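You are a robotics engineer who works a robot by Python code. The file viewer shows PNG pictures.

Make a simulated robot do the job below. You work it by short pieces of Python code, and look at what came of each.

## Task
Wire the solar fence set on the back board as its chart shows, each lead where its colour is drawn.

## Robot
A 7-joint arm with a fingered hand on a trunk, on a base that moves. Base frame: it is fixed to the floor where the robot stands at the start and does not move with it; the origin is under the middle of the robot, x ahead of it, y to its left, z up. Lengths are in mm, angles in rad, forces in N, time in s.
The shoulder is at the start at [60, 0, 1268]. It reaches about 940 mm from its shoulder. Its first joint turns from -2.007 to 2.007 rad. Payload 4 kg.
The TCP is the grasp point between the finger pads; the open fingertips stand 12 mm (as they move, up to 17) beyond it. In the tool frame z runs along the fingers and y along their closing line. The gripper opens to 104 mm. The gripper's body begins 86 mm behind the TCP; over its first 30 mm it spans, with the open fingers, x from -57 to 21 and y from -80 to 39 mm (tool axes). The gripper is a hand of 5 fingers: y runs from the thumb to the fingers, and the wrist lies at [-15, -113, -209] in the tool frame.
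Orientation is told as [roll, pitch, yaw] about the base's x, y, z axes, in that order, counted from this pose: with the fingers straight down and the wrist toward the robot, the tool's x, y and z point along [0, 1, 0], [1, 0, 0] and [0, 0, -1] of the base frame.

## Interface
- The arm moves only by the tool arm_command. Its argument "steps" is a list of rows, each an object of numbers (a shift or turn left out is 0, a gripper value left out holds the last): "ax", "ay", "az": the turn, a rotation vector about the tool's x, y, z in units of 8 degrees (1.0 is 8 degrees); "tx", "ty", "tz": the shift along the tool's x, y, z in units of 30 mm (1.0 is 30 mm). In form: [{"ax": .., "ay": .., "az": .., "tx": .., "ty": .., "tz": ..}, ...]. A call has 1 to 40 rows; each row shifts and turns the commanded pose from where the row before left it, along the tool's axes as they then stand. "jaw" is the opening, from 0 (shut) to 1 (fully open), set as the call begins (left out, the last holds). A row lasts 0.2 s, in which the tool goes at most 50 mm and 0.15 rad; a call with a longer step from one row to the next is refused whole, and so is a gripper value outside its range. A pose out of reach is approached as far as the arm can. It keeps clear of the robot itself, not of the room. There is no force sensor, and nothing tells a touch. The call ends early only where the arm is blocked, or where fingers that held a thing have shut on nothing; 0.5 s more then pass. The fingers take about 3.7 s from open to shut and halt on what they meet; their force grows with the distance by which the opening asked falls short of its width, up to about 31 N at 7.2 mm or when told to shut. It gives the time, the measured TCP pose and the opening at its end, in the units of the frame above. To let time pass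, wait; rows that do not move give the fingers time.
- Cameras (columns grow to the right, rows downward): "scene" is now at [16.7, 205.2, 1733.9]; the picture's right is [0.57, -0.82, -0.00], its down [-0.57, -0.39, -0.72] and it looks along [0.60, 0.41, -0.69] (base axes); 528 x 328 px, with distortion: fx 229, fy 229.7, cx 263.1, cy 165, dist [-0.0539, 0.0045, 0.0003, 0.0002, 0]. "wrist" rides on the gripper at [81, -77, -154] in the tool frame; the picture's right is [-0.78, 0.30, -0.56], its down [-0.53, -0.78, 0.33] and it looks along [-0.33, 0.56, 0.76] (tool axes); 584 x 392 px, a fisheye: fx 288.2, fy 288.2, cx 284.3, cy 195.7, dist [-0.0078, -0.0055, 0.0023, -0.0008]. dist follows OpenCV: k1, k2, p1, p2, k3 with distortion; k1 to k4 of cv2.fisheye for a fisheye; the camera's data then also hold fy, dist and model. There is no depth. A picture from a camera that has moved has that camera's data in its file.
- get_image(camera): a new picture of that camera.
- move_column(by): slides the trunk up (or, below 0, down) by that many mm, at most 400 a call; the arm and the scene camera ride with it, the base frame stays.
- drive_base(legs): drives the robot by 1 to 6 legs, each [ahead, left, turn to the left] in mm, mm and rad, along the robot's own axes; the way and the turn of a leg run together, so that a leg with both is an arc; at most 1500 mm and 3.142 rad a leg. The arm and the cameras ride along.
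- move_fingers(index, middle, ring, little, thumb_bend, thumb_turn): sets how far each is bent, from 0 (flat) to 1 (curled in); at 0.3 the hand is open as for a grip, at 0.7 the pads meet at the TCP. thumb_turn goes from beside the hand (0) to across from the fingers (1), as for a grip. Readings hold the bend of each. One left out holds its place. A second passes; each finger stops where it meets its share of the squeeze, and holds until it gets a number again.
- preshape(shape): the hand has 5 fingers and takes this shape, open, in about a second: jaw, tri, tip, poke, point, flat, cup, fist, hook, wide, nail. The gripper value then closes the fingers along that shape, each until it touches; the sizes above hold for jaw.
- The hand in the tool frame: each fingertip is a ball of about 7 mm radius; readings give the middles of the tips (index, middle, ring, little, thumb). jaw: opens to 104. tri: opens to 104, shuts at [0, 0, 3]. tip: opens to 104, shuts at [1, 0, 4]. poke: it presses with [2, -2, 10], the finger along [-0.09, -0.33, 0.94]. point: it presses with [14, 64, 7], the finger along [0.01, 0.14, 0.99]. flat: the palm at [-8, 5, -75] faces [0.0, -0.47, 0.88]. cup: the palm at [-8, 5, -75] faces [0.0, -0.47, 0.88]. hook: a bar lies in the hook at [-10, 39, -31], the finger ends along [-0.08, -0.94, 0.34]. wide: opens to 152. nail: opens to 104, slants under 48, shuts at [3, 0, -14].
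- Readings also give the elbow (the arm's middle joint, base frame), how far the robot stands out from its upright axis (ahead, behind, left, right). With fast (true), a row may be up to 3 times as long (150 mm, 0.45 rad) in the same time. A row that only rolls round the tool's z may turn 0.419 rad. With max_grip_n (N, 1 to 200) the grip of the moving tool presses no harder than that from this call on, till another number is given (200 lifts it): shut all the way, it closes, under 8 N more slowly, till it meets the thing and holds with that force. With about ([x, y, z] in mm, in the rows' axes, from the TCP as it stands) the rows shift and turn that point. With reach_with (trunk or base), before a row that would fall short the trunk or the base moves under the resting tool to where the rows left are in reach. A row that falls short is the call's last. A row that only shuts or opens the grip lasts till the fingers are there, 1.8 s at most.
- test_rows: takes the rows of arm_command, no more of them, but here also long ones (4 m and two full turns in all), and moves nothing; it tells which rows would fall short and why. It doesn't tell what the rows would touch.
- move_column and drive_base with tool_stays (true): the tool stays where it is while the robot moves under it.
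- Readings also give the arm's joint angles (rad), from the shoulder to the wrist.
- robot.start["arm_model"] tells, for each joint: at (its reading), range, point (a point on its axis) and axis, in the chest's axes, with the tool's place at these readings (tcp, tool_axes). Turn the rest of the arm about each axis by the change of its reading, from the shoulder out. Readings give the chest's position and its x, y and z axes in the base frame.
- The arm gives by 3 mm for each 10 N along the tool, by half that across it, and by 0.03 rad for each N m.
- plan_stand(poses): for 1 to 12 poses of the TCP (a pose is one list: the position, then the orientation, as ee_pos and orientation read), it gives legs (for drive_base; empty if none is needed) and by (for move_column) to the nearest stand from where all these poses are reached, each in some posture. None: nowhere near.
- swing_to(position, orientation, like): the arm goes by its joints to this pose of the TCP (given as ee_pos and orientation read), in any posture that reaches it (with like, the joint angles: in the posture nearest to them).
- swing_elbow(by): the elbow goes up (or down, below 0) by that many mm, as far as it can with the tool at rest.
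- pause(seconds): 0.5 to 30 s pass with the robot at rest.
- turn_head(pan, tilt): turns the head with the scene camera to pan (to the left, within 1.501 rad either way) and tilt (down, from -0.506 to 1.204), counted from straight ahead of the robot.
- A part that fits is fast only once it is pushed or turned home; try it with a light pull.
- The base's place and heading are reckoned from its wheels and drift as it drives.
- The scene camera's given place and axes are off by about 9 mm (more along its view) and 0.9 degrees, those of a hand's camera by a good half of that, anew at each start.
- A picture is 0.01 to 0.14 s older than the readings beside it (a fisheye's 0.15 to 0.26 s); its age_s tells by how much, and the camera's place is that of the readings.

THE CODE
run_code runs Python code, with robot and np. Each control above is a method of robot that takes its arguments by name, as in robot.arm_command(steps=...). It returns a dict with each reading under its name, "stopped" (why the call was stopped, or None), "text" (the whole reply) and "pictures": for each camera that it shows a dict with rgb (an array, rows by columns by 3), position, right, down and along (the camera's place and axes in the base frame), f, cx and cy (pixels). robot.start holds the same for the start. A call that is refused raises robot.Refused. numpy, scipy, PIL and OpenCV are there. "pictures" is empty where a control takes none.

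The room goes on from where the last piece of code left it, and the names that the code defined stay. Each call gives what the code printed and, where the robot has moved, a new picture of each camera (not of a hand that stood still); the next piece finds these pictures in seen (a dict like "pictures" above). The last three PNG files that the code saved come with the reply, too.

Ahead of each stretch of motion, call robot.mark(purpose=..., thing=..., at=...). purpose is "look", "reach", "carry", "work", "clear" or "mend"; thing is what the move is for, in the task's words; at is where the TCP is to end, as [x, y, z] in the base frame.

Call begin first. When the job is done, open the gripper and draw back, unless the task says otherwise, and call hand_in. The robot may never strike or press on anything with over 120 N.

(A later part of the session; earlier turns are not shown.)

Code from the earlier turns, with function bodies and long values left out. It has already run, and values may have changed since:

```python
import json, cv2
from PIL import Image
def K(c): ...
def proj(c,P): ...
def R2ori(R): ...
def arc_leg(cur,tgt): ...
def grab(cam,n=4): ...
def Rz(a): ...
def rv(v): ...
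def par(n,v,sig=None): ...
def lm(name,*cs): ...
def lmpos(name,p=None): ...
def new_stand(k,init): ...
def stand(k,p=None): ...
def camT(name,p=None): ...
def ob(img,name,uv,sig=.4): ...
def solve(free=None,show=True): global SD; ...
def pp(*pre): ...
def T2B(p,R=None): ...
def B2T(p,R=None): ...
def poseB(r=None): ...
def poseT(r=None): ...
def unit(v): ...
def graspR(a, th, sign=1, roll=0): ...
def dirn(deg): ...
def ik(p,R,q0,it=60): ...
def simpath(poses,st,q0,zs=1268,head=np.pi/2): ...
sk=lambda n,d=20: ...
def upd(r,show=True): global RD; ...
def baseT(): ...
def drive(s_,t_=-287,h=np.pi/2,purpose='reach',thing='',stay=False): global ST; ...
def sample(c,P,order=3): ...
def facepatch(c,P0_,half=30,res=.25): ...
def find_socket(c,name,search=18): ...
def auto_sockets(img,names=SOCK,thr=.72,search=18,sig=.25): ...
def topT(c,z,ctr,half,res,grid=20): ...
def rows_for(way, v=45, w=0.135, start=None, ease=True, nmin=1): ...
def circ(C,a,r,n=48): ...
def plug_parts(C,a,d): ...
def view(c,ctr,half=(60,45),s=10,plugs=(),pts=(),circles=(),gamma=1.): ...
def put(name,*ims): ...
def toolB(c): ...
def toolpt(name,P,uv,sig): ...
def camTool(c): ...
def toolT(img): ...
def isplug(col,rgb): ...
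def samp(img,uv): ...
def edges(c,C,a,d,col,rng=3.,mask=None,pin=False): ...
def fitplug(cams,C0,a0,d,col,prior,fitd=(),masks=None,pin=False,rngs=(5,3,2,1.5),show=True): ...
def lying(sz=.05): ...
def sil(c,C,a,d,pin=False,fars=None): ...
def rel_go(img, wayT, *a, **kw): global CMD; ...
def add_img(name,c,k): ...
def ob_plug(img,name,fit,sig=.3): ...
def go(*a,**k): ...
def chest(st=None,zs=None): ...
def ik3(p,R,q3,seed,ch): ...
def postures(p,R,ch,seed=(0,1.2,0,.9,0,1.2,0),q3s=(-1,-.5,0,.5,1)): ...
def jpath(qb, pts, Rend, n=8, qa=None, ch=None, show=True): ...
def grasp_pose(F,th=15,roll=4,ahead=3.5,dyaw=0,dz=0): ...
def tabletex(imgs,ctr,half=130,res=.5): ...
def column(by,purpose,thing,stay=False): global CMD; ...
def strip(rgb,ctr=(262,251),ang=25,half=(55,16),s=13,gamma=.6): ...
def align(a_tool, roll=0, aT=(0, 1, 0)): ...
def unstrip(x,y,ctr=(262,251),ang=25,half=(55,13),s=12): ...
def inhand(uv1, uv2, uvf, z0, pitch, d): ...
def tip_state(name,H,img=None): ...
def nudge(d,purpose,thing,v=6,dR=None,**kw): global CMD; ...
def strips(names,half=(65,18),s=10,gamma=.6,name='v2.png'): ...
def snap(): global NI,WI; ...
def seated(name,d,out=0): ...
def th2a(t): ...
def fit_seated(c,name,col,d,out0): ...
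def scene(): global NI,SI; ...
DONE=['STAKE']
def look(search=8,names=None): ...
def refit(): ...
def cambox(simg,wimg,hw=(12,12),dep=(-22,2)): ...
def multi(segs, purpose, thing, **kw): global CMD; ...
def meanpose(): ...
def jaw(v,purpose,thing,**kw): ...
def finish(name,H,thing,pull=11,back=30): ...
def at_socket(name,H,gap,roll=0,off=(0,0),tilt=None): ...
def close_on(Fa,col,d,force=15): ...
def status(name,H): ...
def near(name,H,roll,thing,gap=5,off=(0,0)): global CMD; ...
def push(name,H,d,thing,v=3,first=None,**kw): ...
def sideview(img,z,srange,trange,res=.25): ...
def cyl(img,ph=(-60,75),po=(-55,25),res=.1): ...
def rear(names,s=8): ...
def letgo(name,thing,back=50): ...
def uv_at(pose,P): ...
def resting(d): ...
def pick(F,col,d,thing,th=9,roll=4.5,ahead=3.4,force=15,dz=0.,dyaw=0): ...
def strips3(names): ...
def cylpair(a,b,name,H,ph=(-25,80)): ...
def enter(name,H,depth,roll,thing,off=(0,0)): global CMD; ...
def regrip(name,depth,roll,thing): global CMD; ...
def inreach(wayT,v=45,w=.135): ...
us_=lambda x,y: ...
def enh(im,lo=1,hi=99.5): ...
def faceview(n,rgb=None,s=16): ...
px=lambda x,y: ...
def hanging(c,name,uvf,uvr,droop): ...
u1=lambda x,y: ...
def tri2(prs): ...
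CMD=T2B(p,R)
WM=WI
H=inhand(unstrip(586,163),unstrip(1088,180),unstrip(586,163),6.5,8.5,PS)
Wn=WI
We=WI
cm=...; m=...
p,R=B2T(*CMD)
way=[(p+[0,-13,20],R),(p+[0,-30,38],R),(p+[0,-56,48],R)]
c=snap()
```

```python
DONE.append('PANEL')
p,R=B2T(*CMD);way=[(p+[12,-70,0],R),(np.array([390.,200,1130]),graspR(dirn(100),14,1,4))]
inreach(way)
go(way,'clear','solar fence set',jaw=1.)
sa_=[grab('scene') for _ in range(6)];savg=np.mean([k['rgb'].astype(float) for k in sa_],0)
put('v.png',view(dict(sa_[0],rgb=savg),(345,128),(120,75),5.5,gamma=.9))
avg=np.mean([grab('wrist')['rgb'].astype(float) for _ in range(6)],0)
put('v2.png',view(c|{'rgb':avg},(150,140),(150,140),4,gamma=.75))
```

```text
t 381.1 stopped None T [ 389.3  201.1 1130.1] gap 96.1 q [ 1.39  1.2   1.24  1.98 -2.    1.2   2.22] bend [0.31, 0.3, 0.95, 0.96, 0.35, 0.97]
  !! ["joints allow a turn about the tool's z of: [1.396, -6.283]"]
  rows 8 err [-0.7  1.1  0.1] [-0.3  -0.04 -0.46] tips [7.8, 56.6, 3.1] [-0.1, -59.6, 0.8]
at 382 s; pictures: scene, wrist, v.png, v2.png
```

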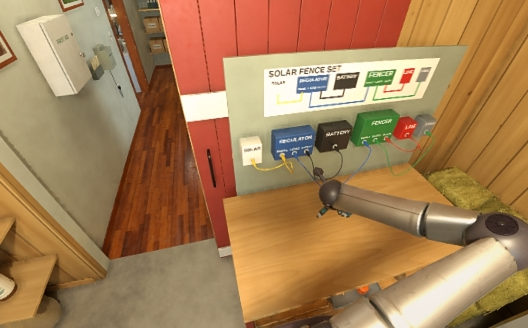

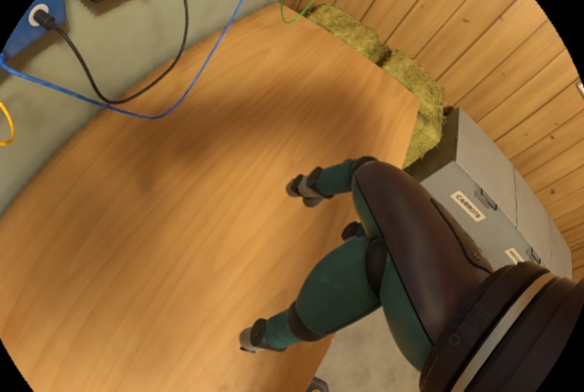

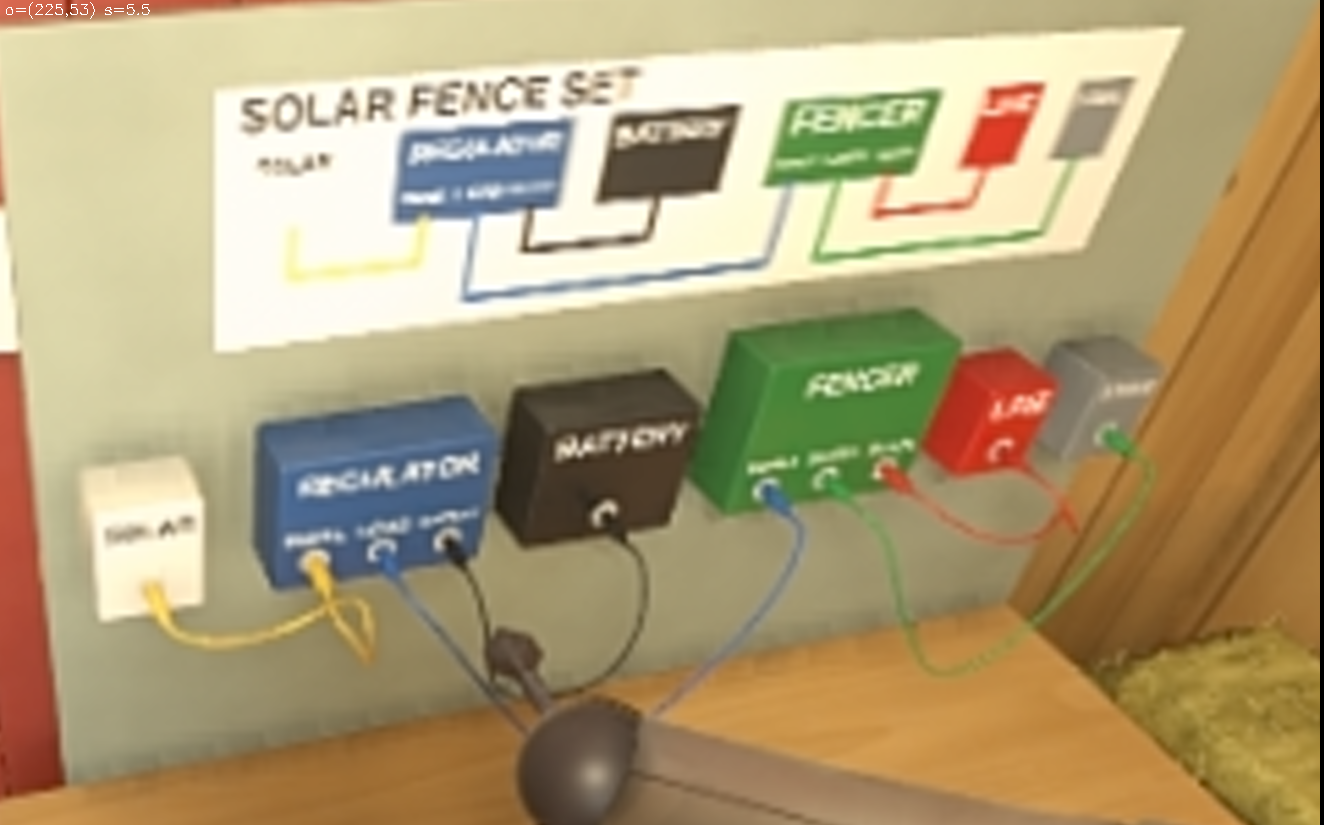

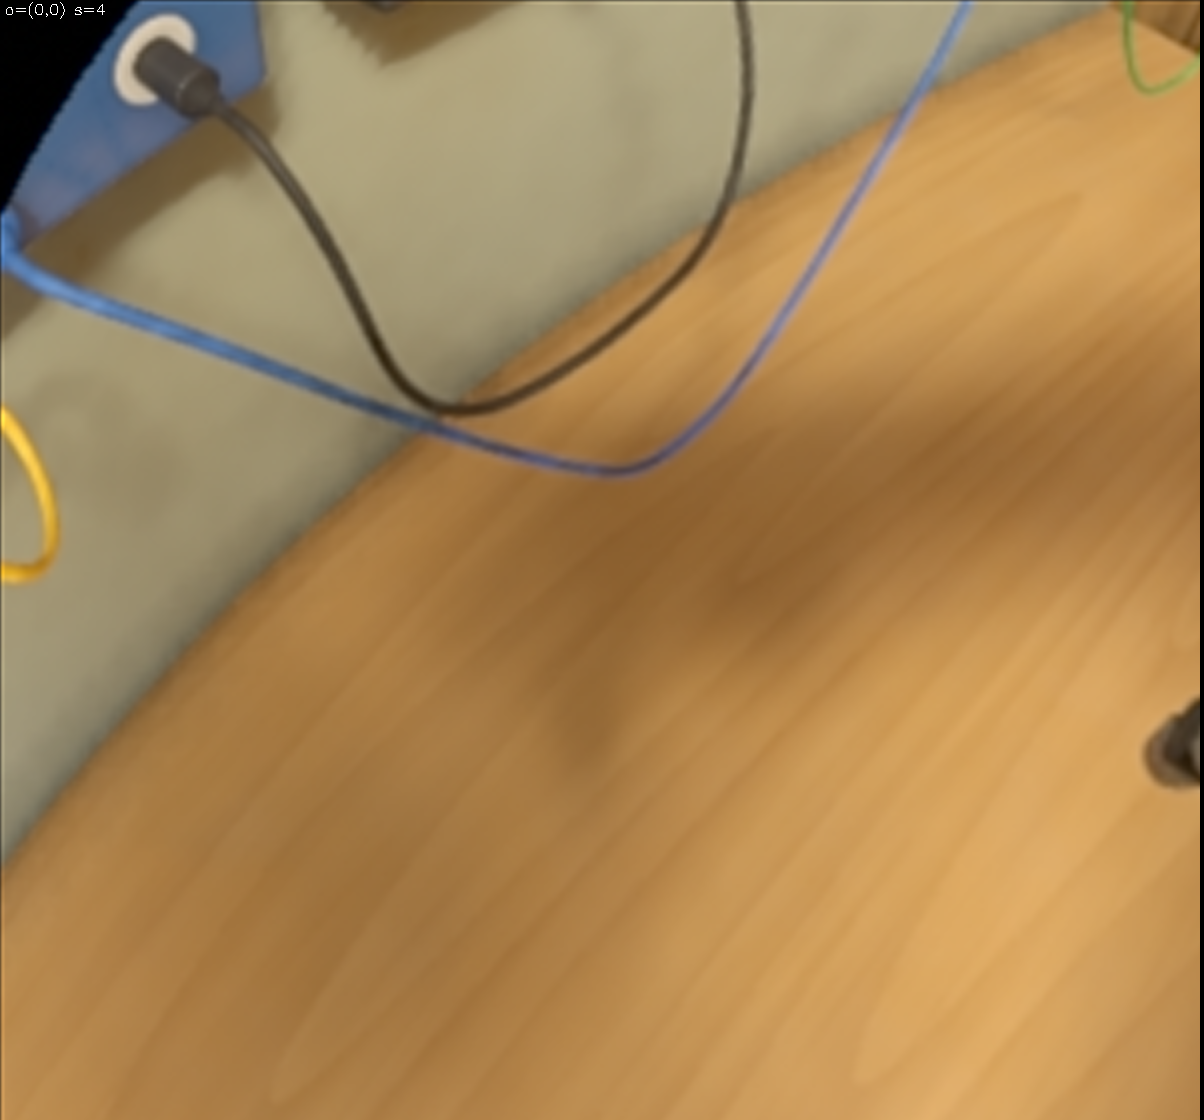

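```python
def tile(n,name,h=22,s=7):
    k=camT(n);im=view(k,proj(k,lmpos(name)-[0,14,0]),(h,h),s*22/h,gamma=.65);im=cv2.resize(im,(308,308));cv2.putText(im,name+' '+n,(4,300),0,.6,(255,255,255),1);return im
r1=[tile(WM,'SOLAR',35),tile(WI,'PANEL',30),tile(WI,'LOAD',28),tile(WI,'RBAT',26)]
r2=[tile(WI,'BAT',20),tile(WI,'SUPPLY',15),tile('W128','EARTH',30),tile('W128','FENCE',26)]
r3=[tile('W128','LINE',20),tile('W128','STAKE',16),tile('W184','FENCE',22),tile('W184','EARTH',22)]
Image.fromarray(np.vstack([np.hstack(r) for r in(r1,r2,r3)])).save('v.png')
```

```text
at 382 s; pictures: v.png
```

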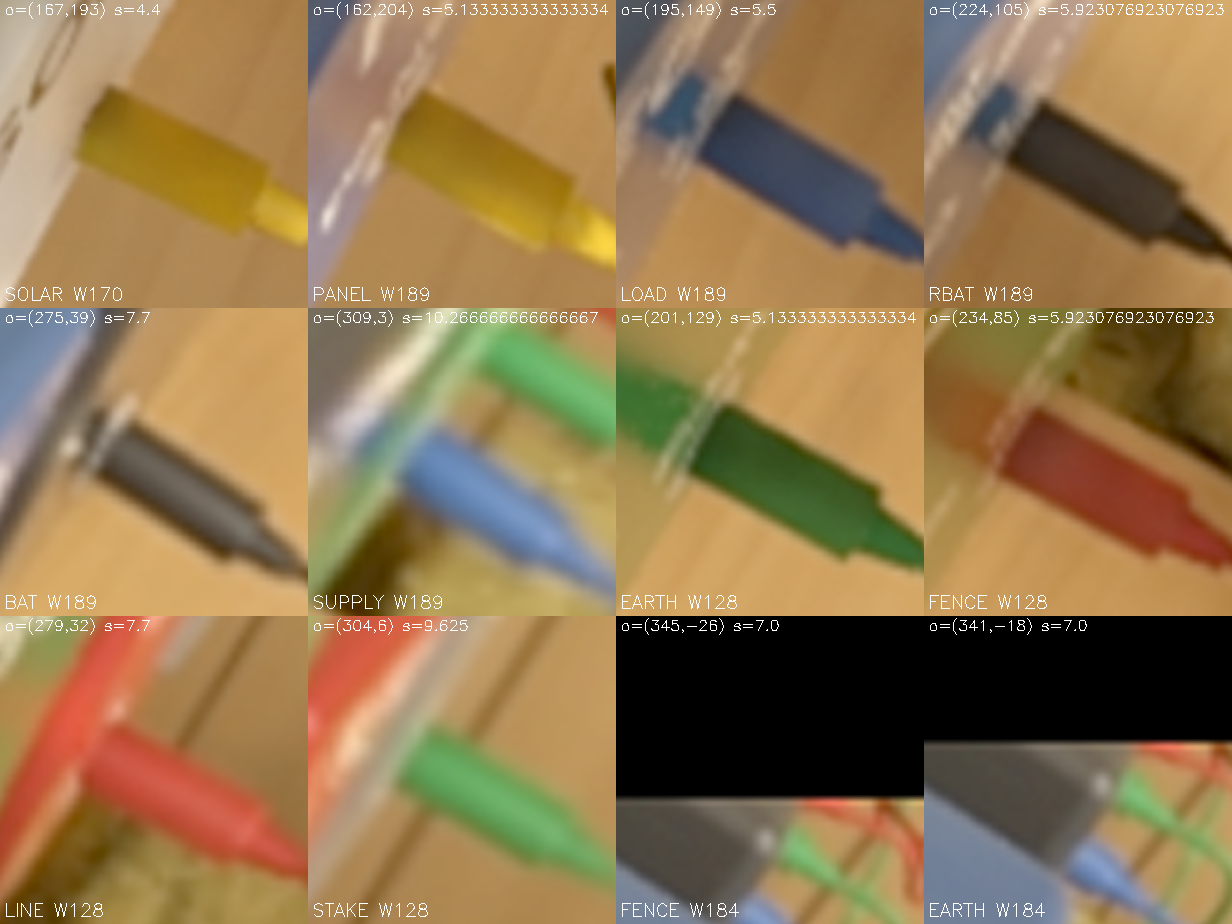

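Request:
hand_in()

```text
Handed in.
```

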